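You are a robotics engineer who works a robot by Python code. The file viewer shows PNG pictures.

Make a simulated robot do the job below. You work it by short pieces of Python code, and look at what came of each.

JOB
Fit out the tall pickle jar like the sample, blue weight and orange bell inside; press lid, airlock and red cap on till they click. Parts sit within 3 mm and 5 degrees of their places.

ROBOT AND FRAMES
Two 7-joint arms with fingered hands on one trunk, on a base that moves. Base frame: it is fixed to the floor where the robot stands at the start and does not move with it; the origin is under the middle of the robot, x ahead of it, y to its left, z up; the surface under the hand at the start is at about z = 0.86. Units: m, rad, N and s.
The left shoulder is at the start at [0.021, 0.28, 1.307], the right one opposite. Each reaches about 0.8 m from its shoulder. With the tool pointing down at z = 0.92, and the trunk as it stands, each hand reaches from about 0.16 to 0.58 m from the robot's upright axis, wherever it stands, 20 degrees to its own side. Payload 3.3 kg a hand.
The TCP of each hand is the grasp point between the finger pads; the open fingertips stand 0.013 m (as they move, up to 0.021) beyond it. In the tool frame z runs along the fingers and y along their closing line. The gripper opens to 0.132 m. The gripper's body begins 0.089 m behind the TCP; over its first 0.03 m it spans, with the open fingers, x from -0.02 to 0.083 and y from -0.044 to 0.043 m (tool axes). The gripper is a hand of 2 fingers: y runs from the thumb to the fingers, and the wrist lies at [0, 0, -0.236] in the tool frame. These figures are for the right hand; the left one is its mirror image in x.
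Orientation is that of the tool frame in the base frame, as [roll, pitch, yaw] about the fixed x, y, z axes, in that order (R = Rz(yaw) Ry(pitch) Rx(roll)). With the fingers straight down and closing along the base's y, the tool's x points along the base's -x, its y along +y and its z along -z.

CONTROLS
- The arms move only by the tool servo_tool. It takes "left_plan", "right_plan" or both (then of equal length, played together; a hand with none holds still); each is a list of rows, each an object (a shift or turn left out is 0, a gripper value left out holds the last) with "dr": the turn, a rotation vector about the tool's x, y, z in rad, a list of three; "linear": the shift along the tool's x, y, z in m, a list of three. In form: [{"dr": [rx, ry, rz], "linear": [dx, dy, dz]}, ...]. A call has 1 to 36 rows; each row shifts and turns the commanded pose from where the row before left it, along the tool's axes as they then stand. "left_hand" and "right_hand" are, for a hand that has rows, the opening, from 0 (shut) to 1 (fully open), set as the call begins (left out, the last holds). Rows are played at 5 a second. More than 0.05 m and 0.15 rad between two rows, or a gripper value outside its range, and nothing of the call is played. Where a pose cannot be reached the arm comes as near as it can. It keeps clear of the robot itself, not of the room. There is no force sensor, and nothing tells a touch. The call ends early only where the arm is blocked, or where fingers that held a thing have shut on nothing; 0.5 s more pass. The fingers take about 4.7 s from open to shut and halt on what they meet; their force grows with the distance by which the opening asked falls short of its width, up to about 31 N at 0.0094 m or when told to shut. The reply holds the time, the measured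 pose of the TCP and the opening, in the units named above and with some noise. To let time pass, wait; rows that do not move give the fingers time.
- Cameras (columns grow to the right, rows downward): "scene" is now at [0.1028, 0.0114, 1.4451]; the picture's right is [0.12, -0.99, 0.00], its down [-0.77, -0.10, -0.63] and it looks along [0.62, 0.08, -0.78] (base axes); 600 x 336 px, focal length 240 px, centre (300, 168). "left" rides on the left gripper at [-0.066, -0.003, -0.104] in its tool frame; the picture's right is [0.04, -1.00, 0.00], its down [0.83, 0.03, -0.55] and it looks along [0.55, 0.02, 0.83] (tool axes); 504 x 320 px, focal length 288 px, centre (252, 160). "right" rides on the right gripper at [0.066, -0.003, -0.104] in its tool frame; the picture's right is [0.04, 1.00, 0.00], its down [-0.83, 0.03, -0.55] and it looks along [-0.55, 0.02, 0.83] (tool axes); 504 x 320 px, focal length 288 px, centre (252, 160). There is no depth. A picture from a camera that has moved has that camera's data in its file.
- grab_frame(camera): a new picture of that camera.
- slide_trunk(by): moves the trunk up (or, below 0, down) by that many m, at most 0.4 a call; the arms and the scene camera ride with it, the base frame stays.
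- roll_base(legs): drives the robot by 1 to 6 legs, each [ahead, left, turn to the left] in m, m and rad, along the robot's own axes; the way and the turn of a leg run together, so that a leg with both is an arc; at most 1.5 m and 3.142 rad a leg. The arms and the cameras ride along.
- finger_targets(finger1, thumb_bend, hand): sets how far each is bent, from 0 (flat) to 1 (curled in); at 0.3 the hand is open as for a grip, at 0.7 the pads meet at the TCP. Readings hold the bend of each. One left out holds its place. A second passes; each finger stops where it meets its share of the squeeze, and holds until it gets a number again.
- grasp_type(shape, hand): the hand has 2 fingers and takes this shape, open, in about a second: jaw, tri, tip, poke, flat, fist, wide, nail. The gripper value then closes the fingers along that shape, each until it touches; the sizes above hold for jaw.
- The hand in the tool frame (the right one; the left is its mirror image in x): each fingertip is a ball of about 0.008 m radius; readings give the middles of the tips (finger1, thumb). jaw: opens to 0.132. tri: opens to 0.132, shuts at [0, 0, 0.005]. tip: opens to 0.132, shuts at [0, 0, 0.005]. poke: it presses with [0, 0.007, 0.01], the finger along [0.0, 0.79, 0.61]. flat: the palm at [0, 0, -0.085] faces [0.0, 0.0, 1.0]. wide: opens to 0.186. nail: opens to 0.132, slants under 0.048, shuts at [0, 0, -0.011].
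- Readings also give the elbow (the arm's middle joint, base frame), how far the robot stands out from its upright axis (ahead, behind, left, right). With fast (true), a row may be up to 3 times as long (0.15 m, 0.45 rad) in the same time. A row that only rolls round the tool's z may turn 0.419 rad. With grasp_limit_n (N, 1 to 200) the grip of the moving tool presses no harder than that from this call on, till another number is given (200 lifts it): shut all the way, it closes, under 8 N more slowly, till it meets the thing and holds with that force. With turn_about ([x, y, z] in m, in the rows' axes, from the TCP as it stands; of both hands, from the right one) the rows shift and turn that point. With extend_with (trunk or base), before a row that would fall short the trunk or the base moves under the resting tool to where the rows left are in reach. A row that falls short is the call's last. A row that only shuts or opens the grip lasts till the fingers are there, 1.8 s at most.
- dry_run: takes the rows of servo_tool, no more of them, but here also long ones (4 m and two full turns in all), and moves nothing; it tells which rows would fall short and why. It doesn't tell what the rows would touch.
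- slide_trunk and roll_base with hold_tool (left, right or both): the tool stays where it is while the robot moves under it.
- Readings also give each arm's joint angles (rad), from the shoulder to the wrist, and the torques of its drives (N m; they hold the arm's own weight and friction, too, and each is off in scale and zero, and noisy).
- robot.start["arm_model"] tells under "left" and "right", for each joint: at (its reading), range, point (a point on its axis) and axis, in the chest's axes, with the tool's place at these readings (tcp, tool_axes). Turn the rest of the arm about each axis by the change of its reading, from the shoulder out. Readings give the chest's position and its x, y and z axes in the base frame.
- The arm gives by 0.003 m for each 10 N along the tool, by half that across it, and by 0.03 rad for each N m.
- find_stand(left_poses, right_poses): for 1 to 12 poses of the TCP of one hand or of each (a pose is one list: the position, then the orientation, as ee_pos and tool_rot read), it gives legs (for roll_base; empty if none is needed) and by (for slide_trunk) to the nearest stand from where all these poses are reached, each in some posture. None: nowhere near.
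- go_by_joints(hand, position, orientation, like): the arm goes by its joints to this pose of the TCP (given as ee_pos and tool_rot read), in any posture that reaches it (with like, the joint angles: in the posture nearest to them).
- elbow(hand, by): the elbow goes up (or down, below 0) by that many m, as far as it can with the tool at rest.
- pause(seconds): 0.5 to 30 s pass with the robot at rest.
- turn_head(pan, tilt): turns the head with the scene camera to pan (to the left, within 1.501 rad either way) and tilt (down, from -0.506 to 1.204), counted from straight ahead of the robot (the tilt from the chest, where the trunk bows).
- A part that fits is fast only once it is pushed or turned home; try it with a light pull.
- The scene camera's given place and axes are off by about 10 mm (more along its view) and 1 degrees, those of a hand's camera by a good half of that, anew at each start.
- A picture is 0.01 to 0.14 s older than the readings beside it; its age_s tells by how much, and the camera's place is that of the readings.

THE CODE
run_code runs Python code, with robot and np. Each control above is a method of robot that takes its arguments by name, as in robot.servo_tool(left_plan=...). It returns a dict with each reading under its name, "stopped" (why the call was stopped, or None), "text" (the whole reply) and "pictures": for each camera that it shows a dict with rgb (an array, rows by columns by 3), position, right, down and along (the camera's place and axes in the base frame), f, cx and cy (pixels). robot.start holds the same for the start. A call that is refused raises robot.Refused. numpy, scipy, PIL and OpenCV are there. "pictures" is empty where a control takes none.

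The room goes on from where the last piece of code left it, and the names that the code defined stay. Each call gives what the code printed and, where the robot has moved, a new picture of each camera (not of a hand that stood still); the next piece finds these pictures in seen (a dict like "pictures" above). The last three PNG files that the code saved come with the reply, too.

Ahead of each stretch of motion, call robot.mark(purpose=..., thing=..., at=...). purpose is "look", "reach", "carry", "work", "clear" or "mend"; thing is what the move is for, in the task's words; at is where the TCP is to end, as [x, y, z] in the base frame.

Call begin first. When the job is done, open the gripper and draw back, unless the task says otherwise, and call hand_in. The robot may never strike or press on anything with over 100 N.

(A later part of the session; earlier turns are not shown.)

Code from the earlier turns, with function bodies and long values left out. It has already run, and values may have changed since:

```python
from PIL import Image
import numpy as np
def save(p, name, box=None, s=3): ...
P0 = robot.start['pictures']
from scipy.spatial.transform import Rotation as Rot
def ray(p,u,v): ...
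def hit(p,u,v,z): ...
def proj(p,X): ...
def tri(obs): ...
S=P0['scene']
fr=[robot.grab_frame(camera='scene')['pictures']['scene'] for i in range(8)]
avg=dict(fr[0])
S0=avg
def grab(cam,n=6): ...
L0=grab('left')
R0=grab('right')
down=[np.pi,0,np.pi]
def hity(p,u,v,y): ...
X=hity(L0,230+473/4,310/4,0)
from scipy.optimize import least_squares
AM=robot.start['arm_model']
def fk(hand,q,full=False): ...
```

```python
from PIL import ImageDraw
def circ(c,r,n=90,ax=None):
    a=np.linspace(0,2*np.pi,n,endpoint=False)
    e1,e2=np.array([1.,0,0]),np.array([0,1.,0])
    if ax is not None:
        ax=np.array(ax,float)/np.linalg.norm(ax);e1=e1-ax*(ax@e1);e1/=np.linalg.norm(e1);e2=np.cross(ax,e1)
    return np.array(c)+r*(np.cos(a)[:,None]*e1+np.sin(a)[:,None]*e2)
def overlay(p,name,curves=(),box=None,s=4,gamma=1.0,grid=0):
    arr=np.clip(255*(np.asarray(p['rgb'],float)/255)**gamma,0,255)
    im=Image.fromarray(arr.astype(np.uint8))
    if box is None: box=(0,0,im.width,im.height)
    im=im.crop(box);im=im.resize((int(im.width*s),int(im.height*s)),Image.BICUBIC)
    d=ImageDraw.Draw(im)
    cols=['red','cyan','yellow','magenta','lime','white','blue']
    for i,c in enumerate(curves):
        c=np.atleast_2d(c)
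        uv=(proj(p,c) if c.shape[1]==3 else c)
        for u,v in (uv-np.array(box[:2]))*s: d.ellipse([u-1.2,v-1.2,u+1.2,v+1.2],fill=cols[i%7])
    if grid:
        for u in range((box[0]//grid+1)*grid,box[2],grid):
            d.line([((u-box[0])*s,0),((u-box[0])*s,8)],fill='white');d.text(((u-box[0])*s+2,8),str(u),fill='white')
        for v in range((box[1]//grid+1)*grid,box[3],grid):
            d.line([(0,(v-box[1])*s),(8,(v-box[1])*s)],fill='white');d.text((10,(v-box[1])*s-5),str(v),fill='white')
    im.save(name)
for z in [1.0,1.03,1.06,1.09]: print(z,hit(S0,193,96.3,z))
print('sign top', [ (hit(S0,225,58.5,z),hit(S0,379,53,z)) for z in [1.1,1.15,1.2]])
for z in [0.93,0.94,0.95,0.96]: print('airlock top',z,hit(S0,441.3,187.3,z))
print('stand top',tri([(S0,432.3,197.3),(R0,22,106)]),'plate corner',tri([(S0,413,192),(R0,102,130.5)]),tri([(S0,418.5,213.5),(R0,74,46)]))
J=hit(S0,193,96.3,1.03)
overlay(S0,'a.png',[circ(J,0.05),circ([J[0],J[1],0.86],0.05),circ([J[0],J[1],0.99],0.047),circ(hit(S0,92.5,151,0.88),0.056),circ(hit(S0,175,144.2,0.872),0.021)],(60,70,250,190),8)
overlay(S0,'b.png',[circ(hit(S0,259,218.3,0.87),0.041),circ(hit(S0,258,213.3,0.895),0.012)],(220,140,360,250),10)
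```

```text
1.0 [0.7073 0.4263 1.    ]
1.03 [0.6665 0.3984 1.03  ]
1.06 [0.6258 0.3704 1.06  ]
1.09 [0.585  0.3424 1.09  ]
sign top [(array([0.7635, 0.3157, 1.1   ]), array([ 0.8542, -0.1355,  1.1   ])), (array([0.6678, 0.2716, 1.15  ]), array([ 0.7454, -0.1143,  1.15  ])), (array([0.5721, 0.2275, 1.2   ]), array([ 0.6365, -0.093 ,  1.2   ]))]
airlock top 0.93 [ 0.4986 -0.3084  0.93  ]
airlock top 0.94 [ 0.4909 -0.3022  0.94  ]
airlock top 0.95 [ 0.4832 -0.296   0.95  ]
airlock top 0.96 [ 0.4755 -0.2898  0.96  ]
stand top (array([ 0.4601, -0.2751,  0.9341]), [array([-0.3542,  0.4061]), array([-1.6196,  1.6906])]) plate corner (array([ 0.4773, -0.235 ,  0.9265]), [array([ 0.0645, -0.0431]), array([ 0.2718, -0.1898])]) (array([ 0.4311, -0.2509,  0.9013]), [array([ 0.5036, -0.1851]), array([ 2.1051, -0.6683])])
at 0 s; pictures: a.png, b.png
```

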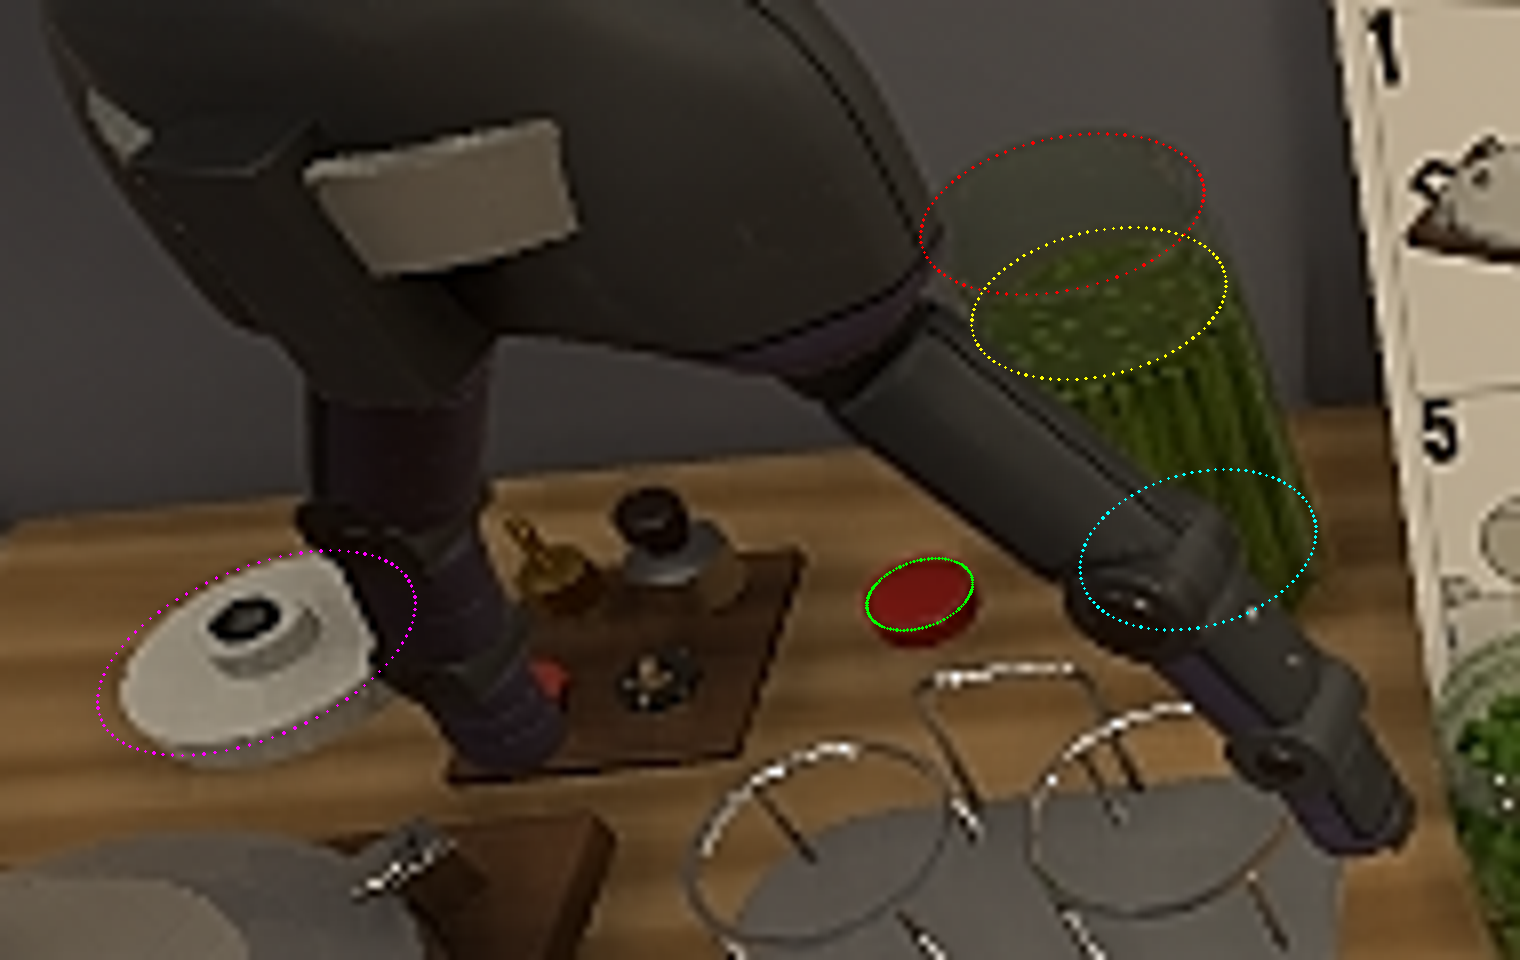

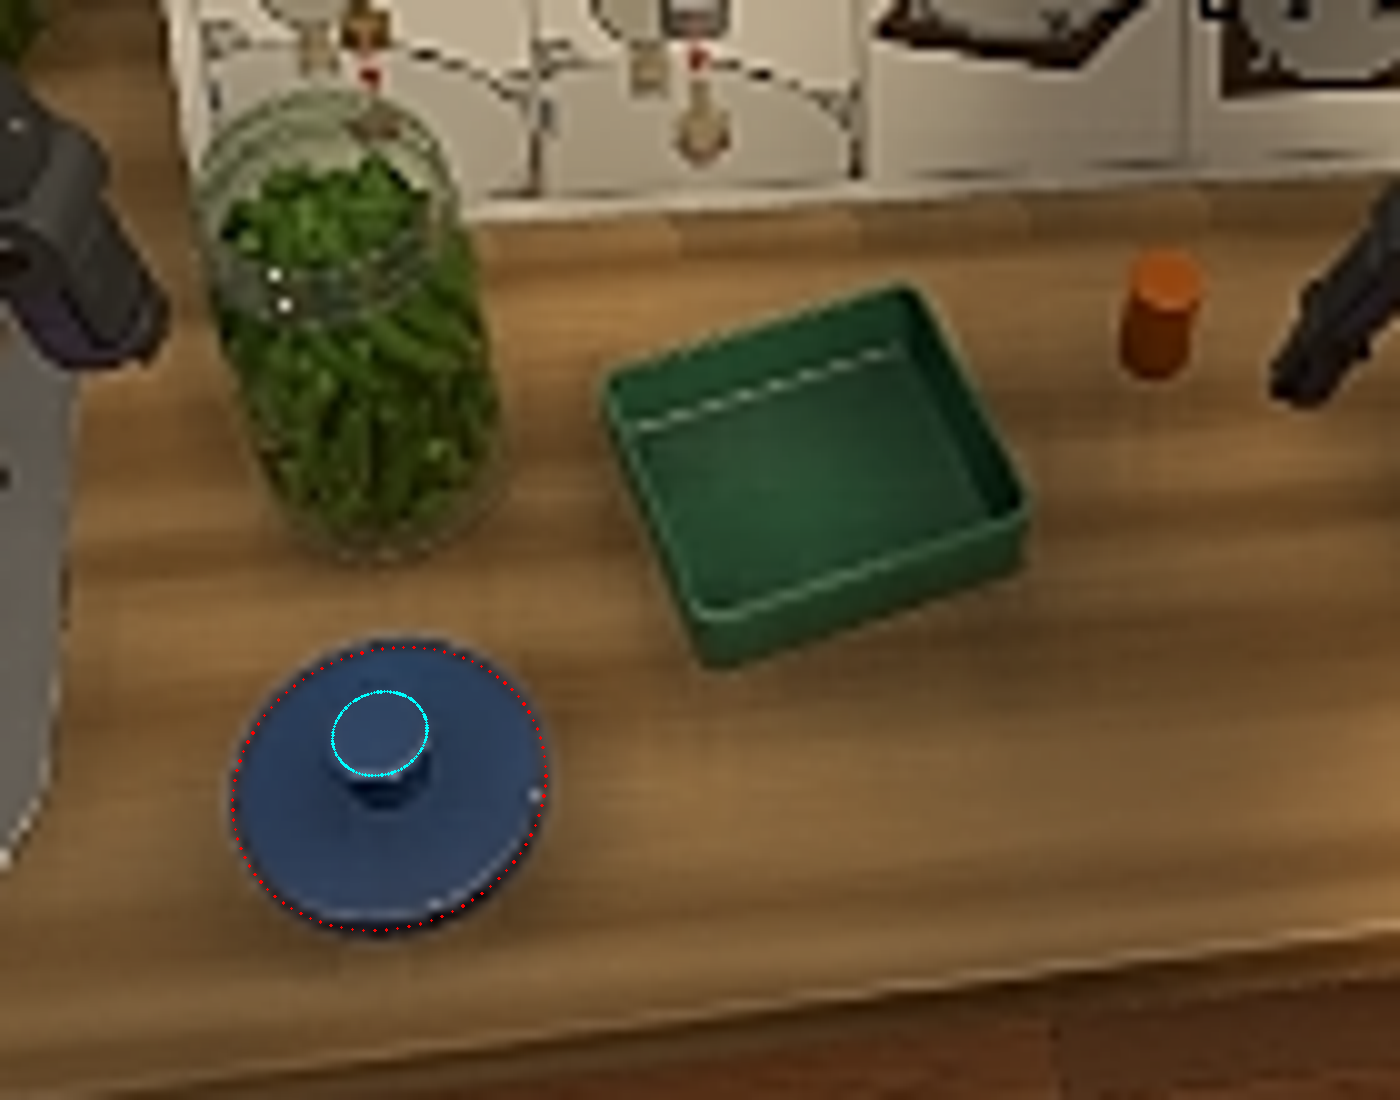

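```python
ps=[robot.grab_frame(camera='right')['pictures']['right'] for i in range(5)]
for p in ps: print(p['position'],p['along'],p['age_s'])
from scipy.interpolate import CubicSpline, PchipInterpolator
TH=0.252;NV=np.array([np.cos(TH),np.sin(TH),0]);TV=np.array([-np.sin(TH),np.cos(TH),0])
def RM(rpy): return Rot.from_euler('xyz',rpy).as_matrix()
def Rdown(hand,psi):
    # psi: azimuth from TCP toward the hand camera
    a=psi if hand=='right' else psi+np.pi
    return RM([np.pi,0,a])
last=robot.start
CMD={h:[np.array(last[h+'_ee_pos']),RM(last[h+'_tool_rot'])] for h in ['left','right']}
PSI={'left':0.0,'right':np.pi}
def polyline(pts,rad=0.04):
    pts=[np.array(p,float) for p in pts];out=[pts[0]]
    for i in range(1,len(pts)-1):
        a,b,c=pts[i-1],pts[i],pts[i+1]
        r1=min(rad,np.linalg.norm(a-b)*0.5);r2=min(rad,np.linalg.norm(c-b)*0.5)
        p0=b+(a-b)/np.linalg.norm(a-b)*r1;p2=b+(c-b)/np.linalg.norm(c-b)*r2
        for s in np.linspace(0,1,12): out.append((1-s)**2*p0+2*s*(1-s)*b+s*s*p2)
    out.append(pts[-1]);out=np.array(out)
    L=np.r_[0,np.cumsum(np.linalg.norm(np.diff(out,axis=0),axis=1))]
    return out,L
def ease(n):
    if n<=2: return np.arange(1,n+1)/n
    k=np.arange(n)+0.5;m=min(2.5,n/2);v=np.minimum(1,np.minimum(k,n-k)/m);return np.cumsum(v)/v.sum()
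def poses(hand,pts,psi=None,n=None,v=0.15,rad=0.04,R1=None,rs=(0,1)):
    p0,R0_=CMD[hand];out,L=polyline([p0]+list(pts),rad)
    dpsi=0 if psi is None else psi-PSI[hand]
    Rt=R1 if R1 is not None else (R0_ if psi is None else Rdown(hand,psi))
    rest=Rot.from_matrix(Rt@(Rot.from_rotvec([0,0,dpsi]).as_matrix()@R0_).T).as_rotvec()
    if n is None: n=int(np.ceil(max(L[-1]/(v*0.2),(abs(dpsi)+np.linalg.norm(rest))/0.135/(rs[1]-rs[0]))+2.5))
    res=[]
    for s in ease(n):
        p=np.array([np.interp(s*L[-1],L,out[:,k]) for k in range(3)])
        s2=np.clip((s-rs[0])/(rs[1]-rs[0]),0,1)
        res.append((p,Rot.from_rotvec(rest*s2).as_matrix()@Rot.from_rotvec([0,0,dpsi*s2]).as_matrix()@R0_))
    return dict(hand=hand,poses=res,psi=PSI[hand]+dpsi)
def rows(pl):
    p,R=CMD[pl['hand']];out=[]
    for p1,R1 in pl['poses']:
        out.append(dict(linear=[float(x) for x in R.T@(p1-p)],dr=[float(x) for x in Rot.from_matrix(R.T@R1).as_rotvec()]));p,R=p1,R1
    return out
LOG=[]
def show(r,hands=('left','right')):
    print('t',r['t'],'stopped',r['stopped'],'base',r['robot x, y, heading'],'chest',r['chest position'])
    for h in hands:
        e=np.array(r[h+'_ee_pos'])-CMD[h][0];er=Rot.from_matrix(RM(r[h+'_tool_rot'])@CMD[h][1].T).as_rotvec()
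        print(' ',h,r[h+'_ee_pos'],r[h+'_tool_rot'],'err',e,er,'gap',r[h+'_finger_gap'],'\n    q',r[h+'_joint angles'],'tq',r[h+'_joint torques'],'tips',r[h+'_fingertips'],'elbow',r[h+'_elbow'])
def run(*pls,quiet=False,**kw):
    global last
    r=robot.servo_tool(**{pl['hand']+'_plan':rows(pl) for pl in pls},**kw)
    for pl in pls: CMD[pl['hand']]=list(pl['poses'][-1]);PSI[pl['hand']]=pl['psi']
    last=r;LOG.append(r)
    if not quiet or r['stopped']: show(r,[pl['hand'] for pl in pls])
    if r['stopped']: print(r['text'])
    return r
def dry(*pls):
    print(robot.dry_run(**{pl['hand']+'_plan':rows(pl) for pl in pls})['text'])
print(hit(R0,38,97,0.863), hit(R0,22,106,0.89),hit(R0,102,130.5,0.863),hit(S0,413,192,0.863),hit(R0,74,46,0.863),hit(S0,418.5,213.5,0.863))
pL=poses('left',[[0.365,0.155,1.03]],psi=1.75,n=17)
pR=poses('right',[[0.4516,-0.145,1.05],[0.46,-0.30,1.05]],psi=np.pi-0.9,n=17,rs=(0.25,1))
dry(pL,pR)
```

```text
[ 0.3866 -0.1416  1.0916] [ 0.5524  0.0207 -0.8333] 0.031
[ 0.3866 -0.1416  1.0916] [ 0.5524  0.0207 -0.8333] 0.031
[ 0.3866 -0.1416  1.0916] [ 0.5524  0.0207 -0.8333] 0.031
[ 0.3866 -0.1416  1.0916] [ 0.5524  0.0207 -0.8333] 0.031
[ 0.3866 -0.1416  1.0916] [ 0.5524  0.0207 -0.8333] 0.031
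[ 0.4828 -0.3168  0.863 ] [ 0.4792 -0.3107  0.89  ] [ 0.5123 -0.2712  0.863 ] [ 0.5229 -0.2649  0.863 ] [ 0.4406 -0.2746  0.863 ] [ 0.4535 -0.2679  0.863 ]
every row is in reach
left fingertips at the last pose, as now bent (base frame): [[0.291, 0.141, 1.026], [0.438, 0.168, 1.026]]
right fingertips at the last pose, as now bent (base frame): [[0.516, -0.254, 1.047], [0.4, -0.345, 1.047]]
at 0 s; pictures: scene
```

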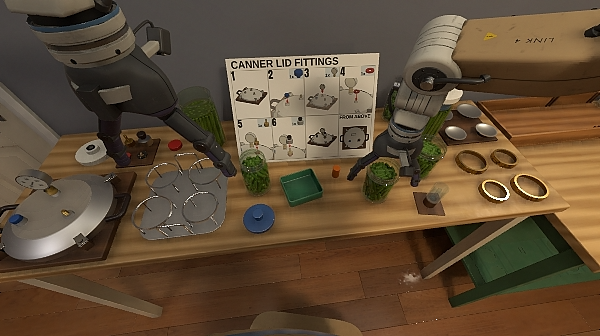

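```python
V={}
def snap(name,cams):
    for c in cams:
        p=grab(c,3);p['r']={k:v for k,v in last.items() if k not in('pictures','arm_model')}
        if c!='scene': p['cmd']=[CMD[c][0].copy(),CMD[c][1].copy()]
        V[name+c[0]]=p
snap('0',['left','right','scene'])
robot.mark(purpose='reach',thing='blue weight (left hand) and airlock (right hand)',at=[0.372,0.15,0.89])
pL=poses('left',[[0.368,0.152,1.02]],psi=1.2,n=12)
pR=poses('right',[[0.4516,-0.145,1.04],[0.475,-0.31,1.04]],psi=np.pi-0.1,n=12)
r=run(pL,pR,left_hand=0.8,right_hand=0.8)
snap('1',['left','right','scene'])
for k in ['0l','0r','1l','1r']:
    p=V[k];h=p['cam'];R=RM(p['r'][h+'_tool_rot']);print(k,R.T@(p['position']-p['r'][h+'_ee_pos']),R.T@p['along'],R.T@p['right'])
overlay(V['1s'],'a.png',box=(370,30,520,170),s=8)
overlay(V['1l'],'b.png',s=3,grid=20)
overlay(V['1r'],'c.png',s=3,grid=20)
```

```text
t 3.6 stopped None base [-0.0005, 0.0013, -0.002] chest [0.0073, -0.0007, 1.3065]
  left [0.3672, 0.1508, 1.0221] [3.137, 0.004, -1.946] err [-0.0008 -0.0012  0.0021] [ 0.0054  0.0028 -0.0044] gap 0.1031 
    q [1.937, 0.267, -1.991, 1.843, -1.173, 0.248, -0.394] tq [12.21, 0.12, 5.56, -1.79, -0.04, 0.12, 0.09] tips [[0.0001, 0.0598, 0.0058], [-0.0002, -0.0616, 0.0038]] elbow [0.2945, 0.3322, 1.3981]
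  right [0.4738, -0.3102, 1.041] [3.14, -0.001, 3.045] err [-0.0012 -0.0002  0.001 ] [0.0017 0.0008 0.0034] gap 0.1034 
    q [1.948, 0.464, -2.164, 1.302, -1.246, 0.428, 0.906] tq [18.29, -0.55, 3.54, -4.0, 0.12, 0.07, -0.24] tips [[-0.0005, 0.0598, 0.0051], [0.0003, -0.062, 0.0045]] elbow [0.2787, -0.3897, 1.3904]
0l [-0.0677 -0.0025 -0.1042] [0.5512 0.0234 0.8341] [ 0.0434 -0.9991 -0.0006]
0r [ 0.0653 -0.0029 -0.1065] [-0.5549  0.0224  0.8316] [0.0419 0.9992 0.0012]
1l [-0.0656 -0.0032 -0.1035] [0.5524 0.0212 0.8333] [ 0.0419 -0.9991 -0.0024]
1r [ 0.0655 -0.0027 -0.1059] [-0.5538  0.0242  0.8323] [ 0.0413  0.9992 -0.0016]
at 4 s; pictures: scene, right, left, a.png, b.png, c.png
```

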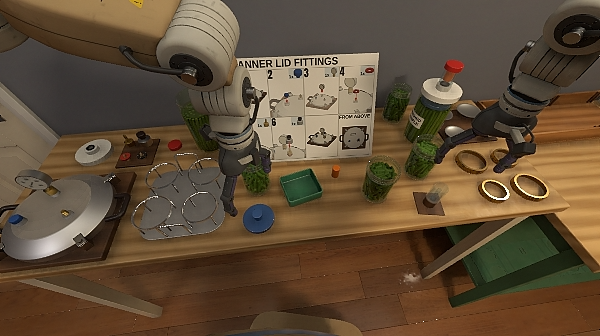

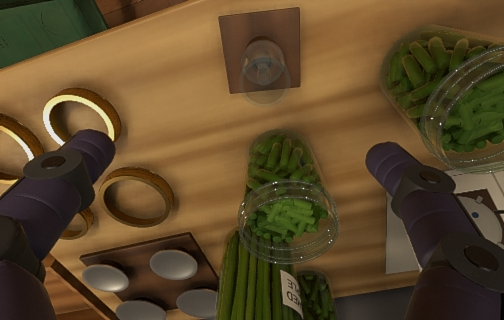

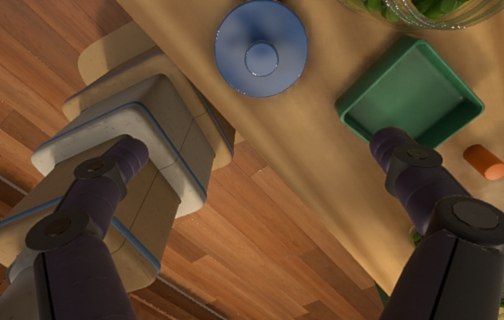

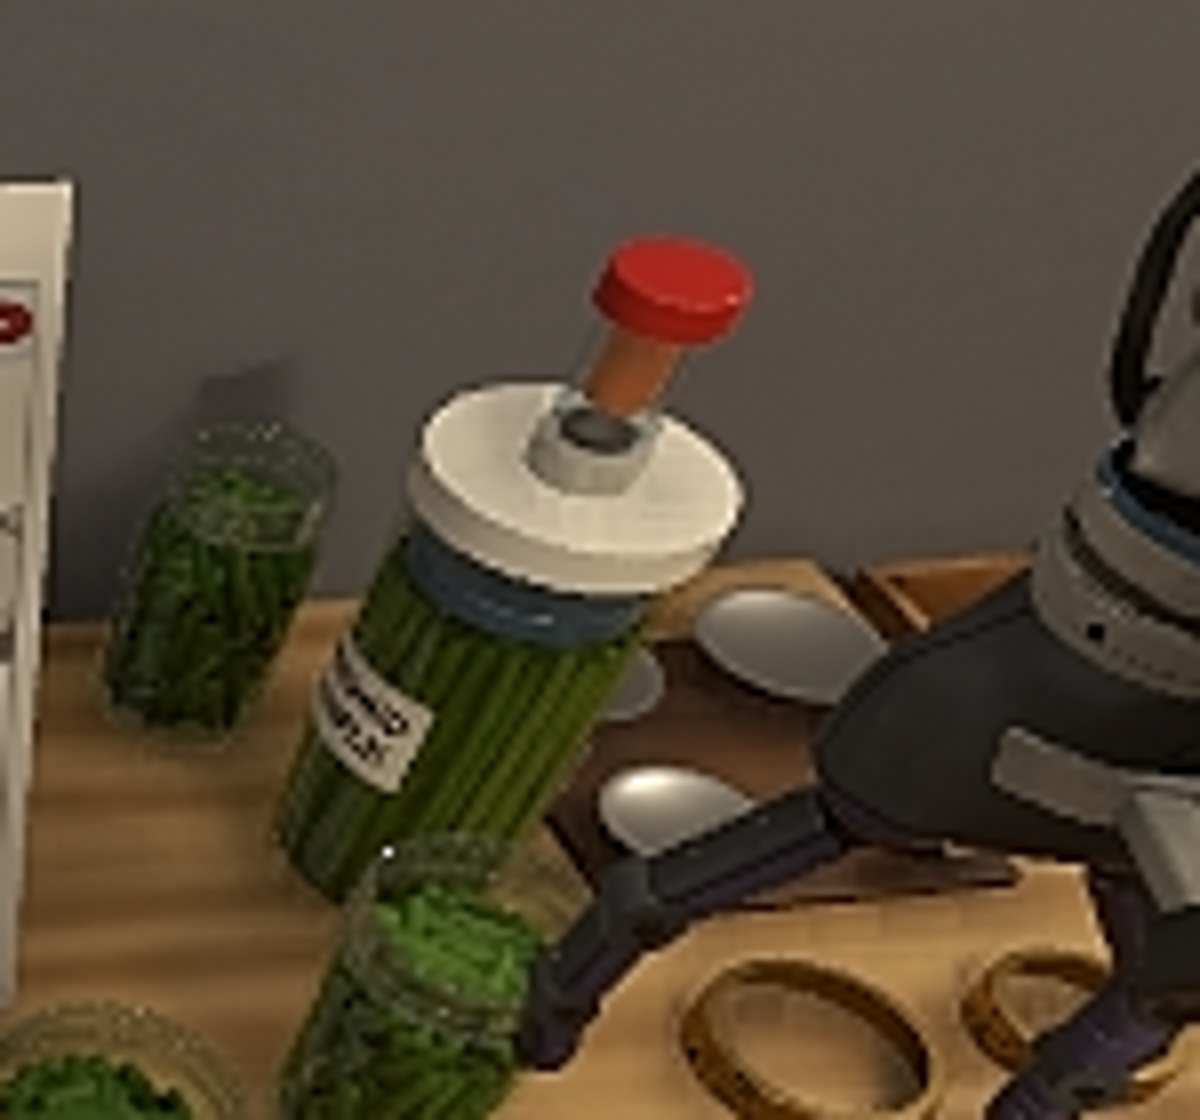

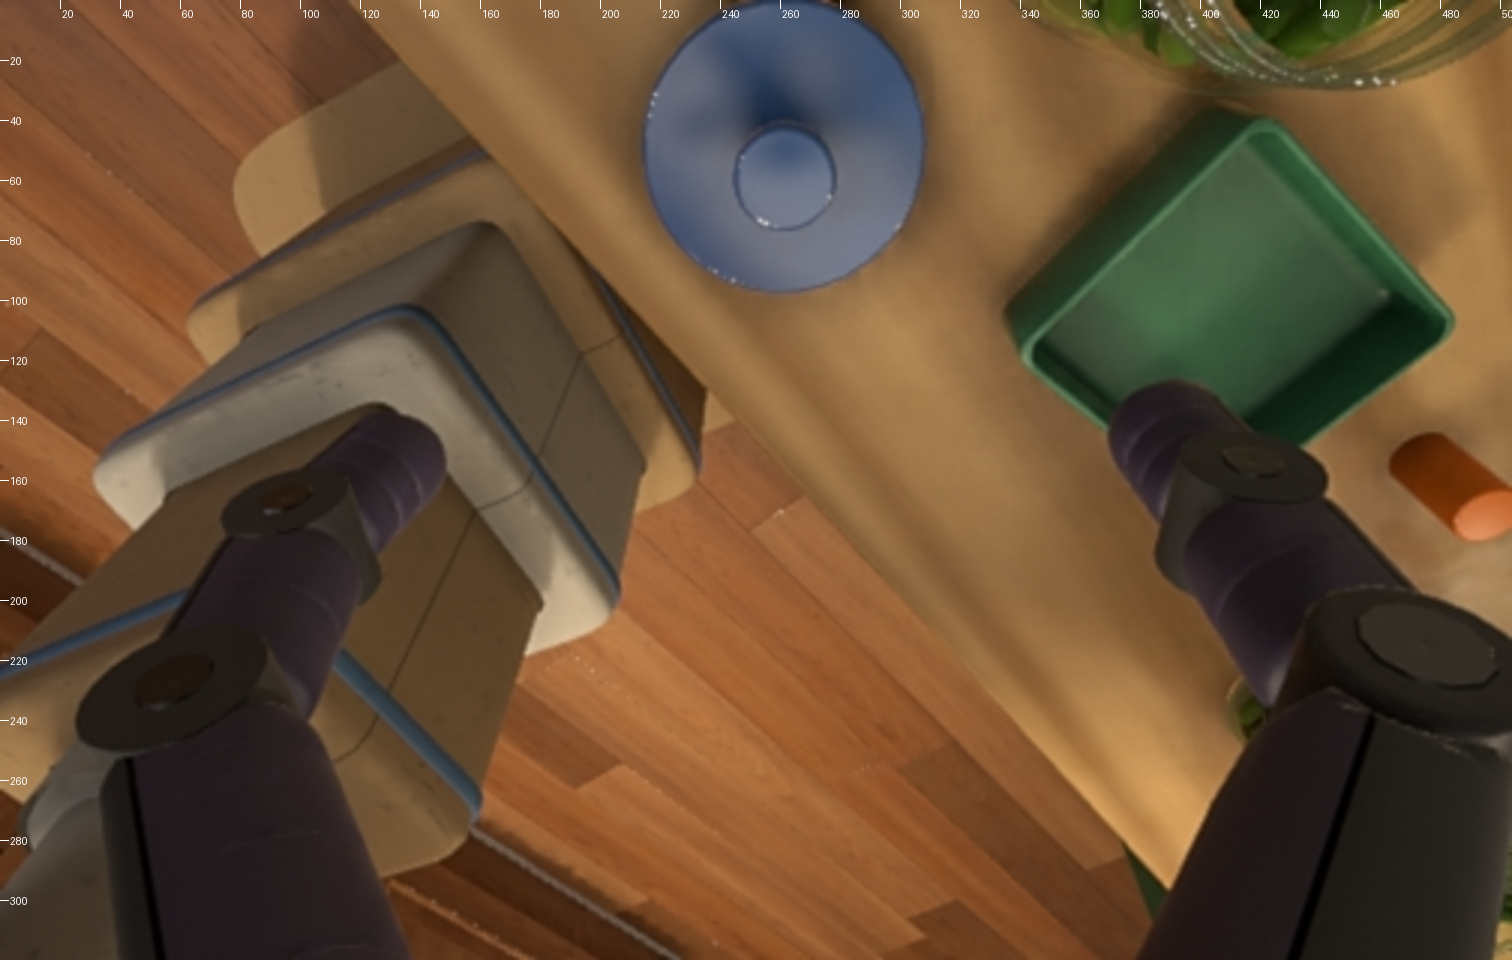

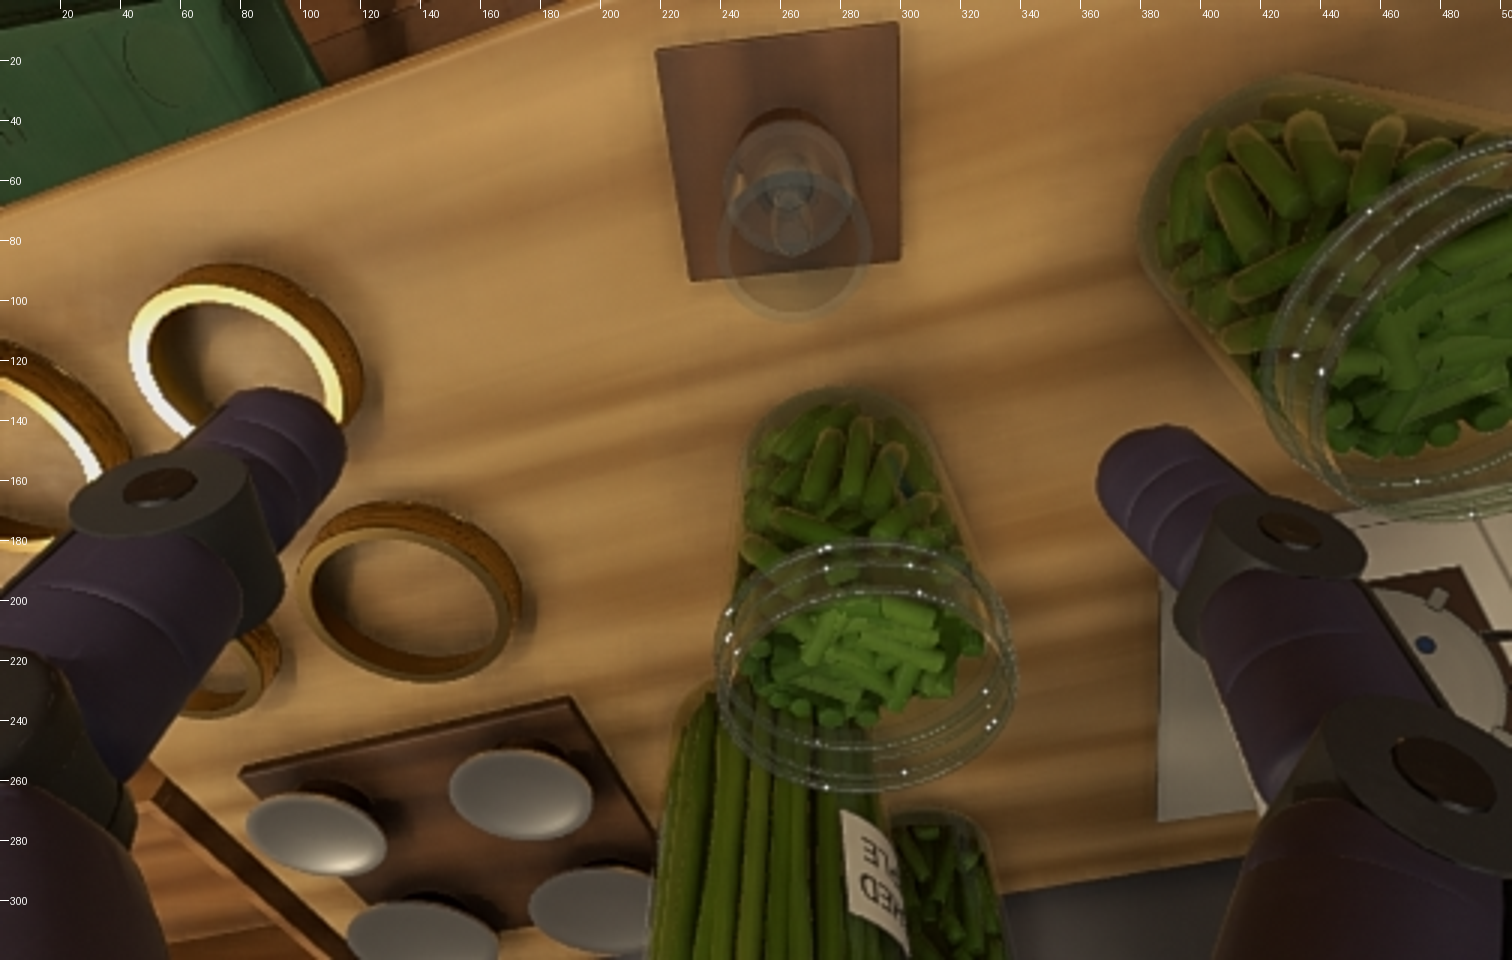

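```python
from scipy.ndimage import map_coordinates, gaussian_filter1d
def mount(h):
    s=1 if h=='right' else -1
    al=np.array([-s*0.5525,0.0231,0.8332]);al/=np.linalg.norm(al)
    ri=np.array([0.0417,s*0.9991,0]);ri-=al*(ri@al);ri/=np.linalg.norm(ri)
    return np.array([s*0.066,-0.00275,-0.104]),np.stack([ri,np.cross(al,ri),al],1)
def camR(p):
    M=np.stack([p['right'],p['down'],p['along']],1);U,_,Vt=np.linalg.svd(M);return U@Vt
def toolpose(p):
    t,M=mount(p['cam']);R=camR(p)@M.T;return p['position']-R@t,R
for k in ['0l','0r','1l','1r']:
    p=V[k];P,R=toolpose(p);print(k,P,P-p['cmd'][0],Rot.from_matrix(R).as_euler('xyz'),Rot.from_matrix(R@p['cmd'][1].T).as_rotvec())
CAL={'left':np.zeros(6),'right':np.zeros(6),'scene':np.zeros(6)}
def cal(p,c=None):
    c=CAL[p['cam']] if c is None else c
    R=camR(p);R2=R@Rot.from_rotvec(c[3:6]).as_matrix();q=dict(p)
    q['position']=p['position']+R@c[:3];q['right'],q['down'],q['along']=R2.T;return q
def edges(p,uv,w=3,thr=2.0,tang=1.0,closed=True):
    # subpixel edges along the normals of the curve uv (pixel coords with corner origin)
    t=(np.roll(uv,-1,0)-np.roll(uv,1,0)) if closed else np.gradient(uv,axis=0)
    t/=np.linalg.norm(t,axis=1)[:,None];nrm=np.stack([t[:,1],-t[:,0]],1)
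    ss=np.arange(-w-1.5,w+1.501,0.1);img=np.asarray(p['rgb'],float);out=[];H,W=img.shape[:2]
    for i in range(len(uv)):
        if not(2<uv[i,0]<W-2 and 2<uv[i,1]<H-2): out.append([np.nan]*3);continue
        prof=0
        for k in (-tang,0,tang):
            q=uv[i]+k*t[i]+ss[:,None]*nrm[i]-0.5
            prof=prof+np.stack([map_coordinates(img[...,c],[q[:,1],q[:,0]],order=1,mode='nearest') for c in range(3)],1)/3
        g=np.linalg.norm(gaussian_filter1d(prof,5,axis=0,order=1),axis=1)*10
        gi=g[15:-15];j=np.argmax(gi)
        if j==0 or j==len(gi)-1 or gi[j]<thr: out.append([np.nan]*3);continue
        out.append([*(uv[i]+ss[j+15]*nrm[i]),gi[j]])
    return np.array(out)
def cres(p,c,r,pts,ax=None):
    # signed pixel distance of pts from the projected circle
    uv=proj(p,circ(c,r,360,ax));d=((pts[:,None,:2]-uv[None])**2).sum(2);j=d.argmin(1)
    t=uv[(j+1)%360]-uv[j-1];t/=np.linalg.norm(t,axis=1)[:,None];e=pts[:,:2]-uv[j]
    return e[:,0]*t[:,1]-e[:,1]*t[:,0]
def fitc(p,z,seed,w=2.5,keep=None,thr=2.0,it=2,n=120):
    # seed: a few pixel points on the circle, or (x,y,r)
    seed=np.array(seed,float)
    if seed.ndim==2:
        Q=np.array([hit(p,u,v,z)[:2] for u,v in seed]);A=np.c_[2*Q,np.ones(len(Q))];s=np.linalg.lstsq(A,(Q**2).sum(1),rcond=None)[0]
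        x=np.array([s[0],s[1],np.sqrt(s[2]+s[0]**2+s[1]**2)])
    else: x=seed
    for k in range(it):
        e=edges(p,proj(p,circ([x[0],x[1],z],x[2],n)),w if k==0 else min(w,1.5),thr);e=e[~np.isnan(e[:,0])]
        if keep is not None: e=e[keep(e[:,0],e[:,1])]
        s=least_squares(lambda x:cres(p,[x[0],x[1],z],x[2],e),x,loss='soft_l1',f_scale=0.3,x_scale=1e-3);x=s.x
    ok=np.abs(s.fun)<0.9
    return x,e[ok,:2],float(np.std(s.fun[ok]))
E={}
p=V['1l']
x,E['1l','wdisc'],sd=fitc(p,0.872,[(214,48),(308,48),(260,97.5),(260,0)]);print(x,sd)
x,E['1l','wknob'],sd=fitc(p,0.895,[(244.5,59),(278.5,59),(261,76.5),(261,42)],keep=lambda u,v:v>52);print(x,sd)
overlay(p,'a.png',[E['1l','wdisc'],E['1l','wknob']],(190,0,330,110),9,grid=10)
p=V['1r']
x,E['1r','atop'],sd=fitc(p,0.935,[(239.5,82),(290,82),(265,107),(264,56.5)],w=1.5,thr=1);print(x,sd)
x,E['1r','abot'],sd=fitc(p,0.89,[(241,62),(284.5,62),(263,84.5),(262,40)],w=1.5,thr=1);print(x,sd)
overlay(p,'b.png',[E['1r','atop'],E['1r','abot']],(200,0,320,120),9,grid=10,gamma=0.8)
print('plate',tri([(V['1r'],300,86.5),(V['0r'],102,130.5)]),tri([(V['1r'],299.3,7),(V['0r'],73.5,46)]))
```

```text
0l [0.2813 0.2052 1.202 ] [0.0019 0.0002 0.0001] [-3.1415 -0.0004  3.1416] [-0.0007 -0.0016 -0.0016]
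0r [ 0.4526 -0.1392  0.9876] [ 0.001  -0.0003  0.0027] [-3.1389 -0.0001  3.1412] [-0.0011 -0.0029  0.0002]
1l [0.3677 0.1502 1.0215] [-0.0003 -0.0018  0.0015] [ 3.1394  0.0041 -1.9462] [ 0.0046  0.0006 -0.0046]
1r [ 0.4745 -0.31    1.0431] [-0.0005 -0.      0.0031] [3.1384 0.0007 3.0445] [ 0.0031 -0.001   0.003 ]
[0.3772 0.1536 0.0391] 0.39513342244834615
[0.3771 0.1536 0.0121] 0.3374996066864845
[ 0.4809 -0.3005  0.0195] 0.2095296409975076
[ 0.4781 -0.3002  0.0191] 0.25561405771352524
plate (array([ 0.5061, -0.2646,  0.8746]), [array([-0.0319, -0.2087]), array([0.0647, 0.1883])]) (array([ 0.4375, -0.2677,  0.8755]), [array([0.0406, 0.197 ]), array([-0.0942, -0.2524])])
at 4 s; pictures: a.png, b.png
```

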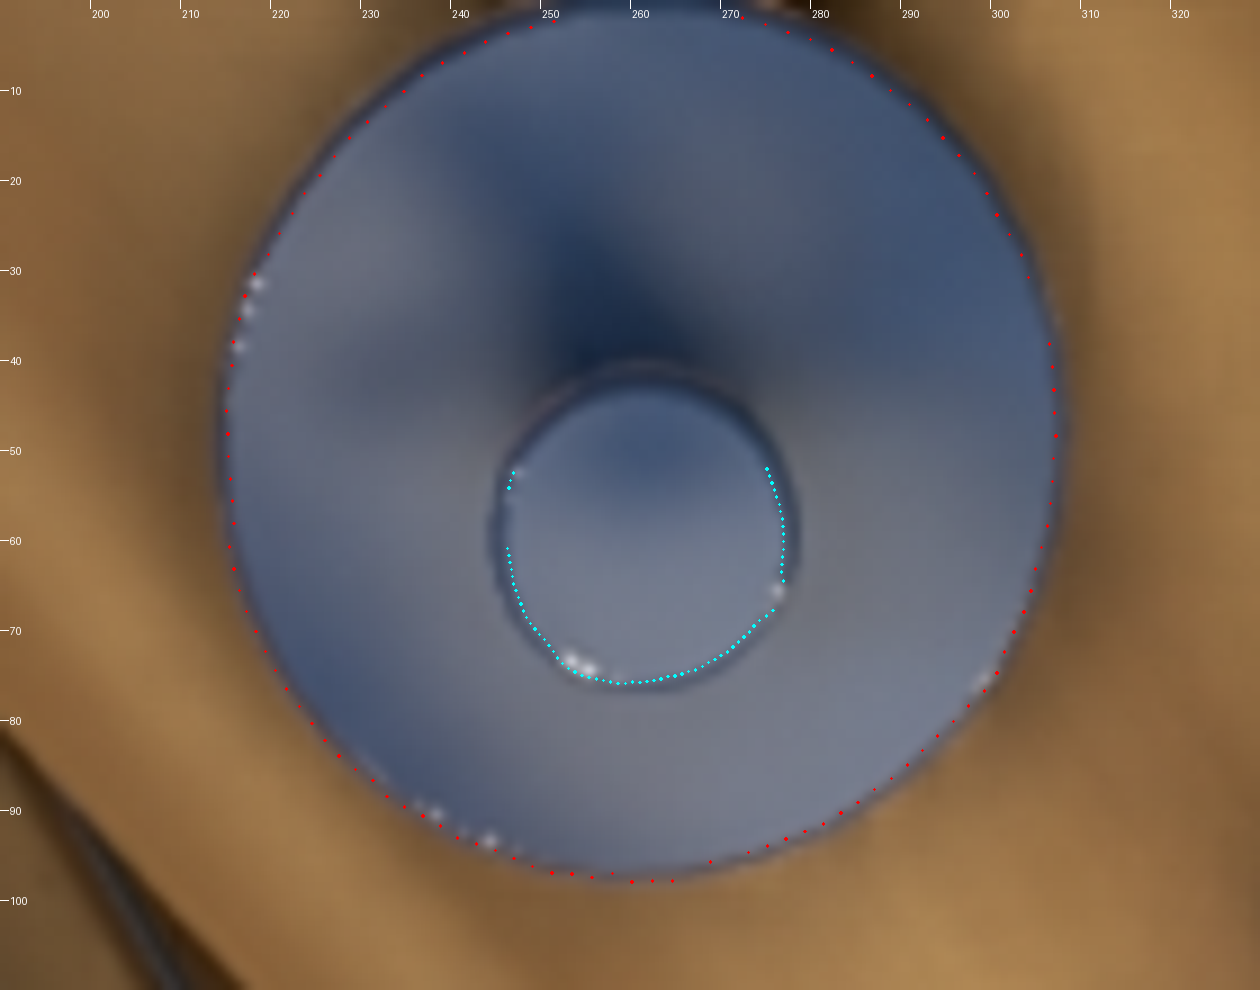

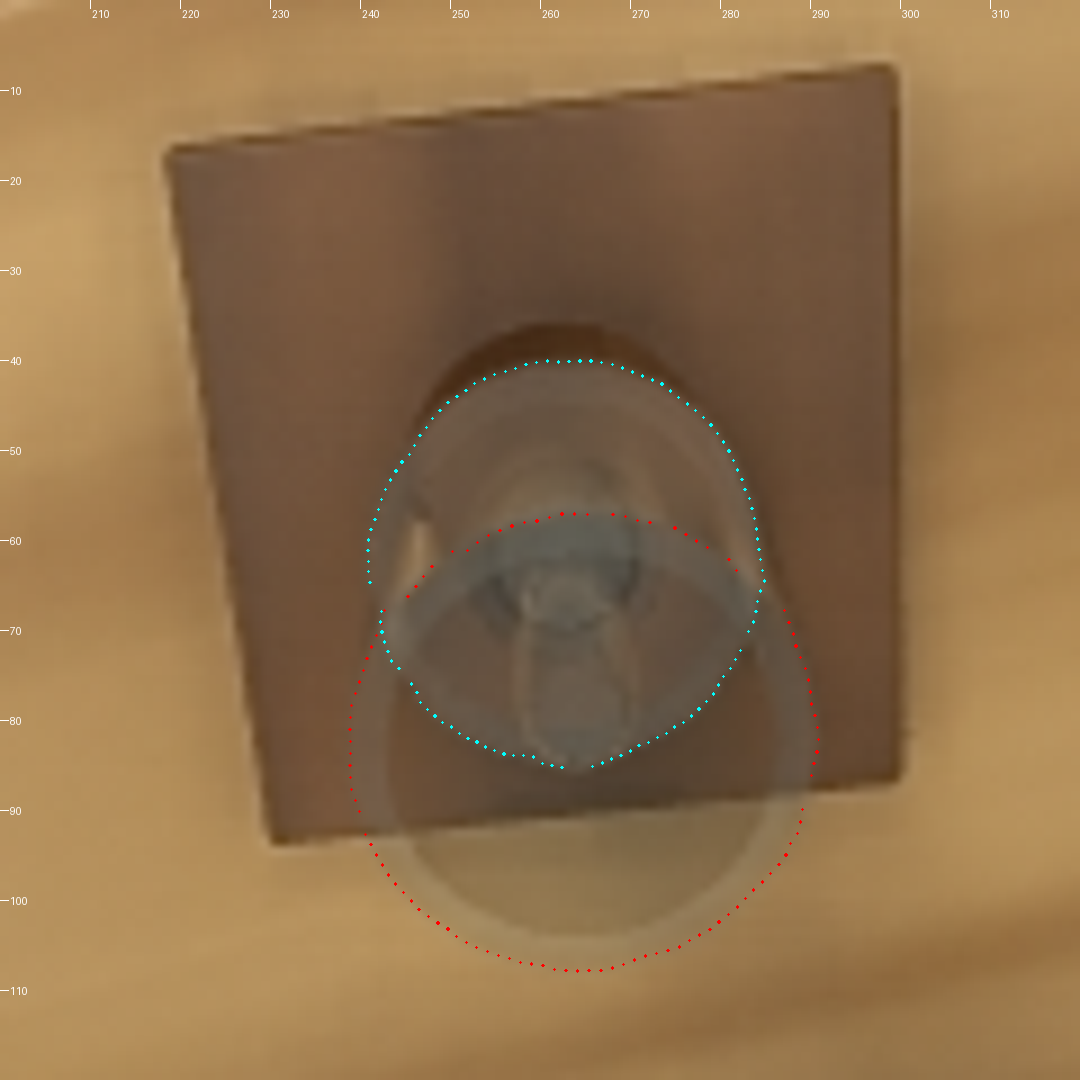

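```python
# re-base the tracked command on the less noisy start pose
for h,k in (('left','0l'),('right','0r')):
    P,R=toolpose(V[k]);p0,R0_=V[k]['cmd'];D=R@R0_.T
    CMD[h]=[P+D@(CMD[h][0]-p0),D@CMD[h][1]]
    P,R=toolpose(V['1'+h[0]]);print(h,P-CMD[h][0],Rot.from_matrix(R@CMD[h][1].T).as_rotvec())
def tp(k):
    p=V[k];P,R=toolpose(p);print(k,'tool',P,'err',P-p['cmd'][0],'z axis',R[:,2],'rot err',Rot.from_matrix(R@p['cmd'][1].T).as_rotvec());return P,R
pL=poses('left',[[0.376,0.153,0.935]],psi=2.5,n=13)
pR=poses('right',[[0.479,-0.301,0.975]],psi=np.pi-0.9,n=13)
r=run(pL,pR,left_hand=0.5,right_hand=0.58)
snap('2',['left','right','scene']);tp('2l');tp('2r')
overlay(V['2s'],'a.png',box=(200,130,520,250),s=5)
overlay(V['2l'],'b.png',s=3,grid=20)
overlay(V['2r'],'c.png',s=3,grid=20)
```

```text
left [-0.0024 -0.0018  0.0012] [ 0.0053  0.0021 -0.0029]
right [-0.0014  0.0002  0.0001] [0.0042 0.0019 0.0028]
t 6.7 stopped None base [-0.0005, 0.0013, -0.002] chest [0.0076, -0.0005, 1.3061]
  left [0.3733, 0.1522, 0.938] [3.138, -0.001, -0.641] err [-0.0027 -0.0008  0.003 ] [-0.0035  0.0013  0.0006] gap 0.0653 
    q [1.644, 0.272, -1.941, 1.698, -1.21, 0.019, 0.777] tq [12.51, 0.01, 5.8, -0.5, 0.05, 0.05, 0.14] tips [[0.0003, 0.0406, 0.0048], [-0.0003, -0.0411, 0.0047]] elbow [0.311, 0.3326, 1.3148]
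  right [0.4763, -0.2987, 0.9748] [3.141, -0.007, 2.246] err [-0.0027  0.0023 -0.0002] [0.0058 0.0039 0.0044] gap 0.0762 
    q [1.731, 0.452, -2.037, 1.204, -1.241, 0.272, 1.662] tq [18.7, 0.12, 3.74, -3.08, 0.16, 0.11, -0.23] tips [[-0.0003, 0.0457, 0.0053], [-0.0001, -0.0471, 0.0051]] elbow [0.2954, -0.3843, 1.3385]
2l tool [0.3725 0.1531 0.9366] err [-0.0035  0.0001  0.0016] z axis [-0.0042 -0.002  -1.    ] rot err [-0.002   0.0042  0.0031]
2r tool [ 0.4773 -0.2997  0.9756] err [-0.0017  0.0013  0.0006] z axis [-0.0048  0.0058 -1.    ] rot err [0.0058 0.0048 0.0027]
at 7 s; pictures: scene, right, left, a.png, b.png, c.png
```

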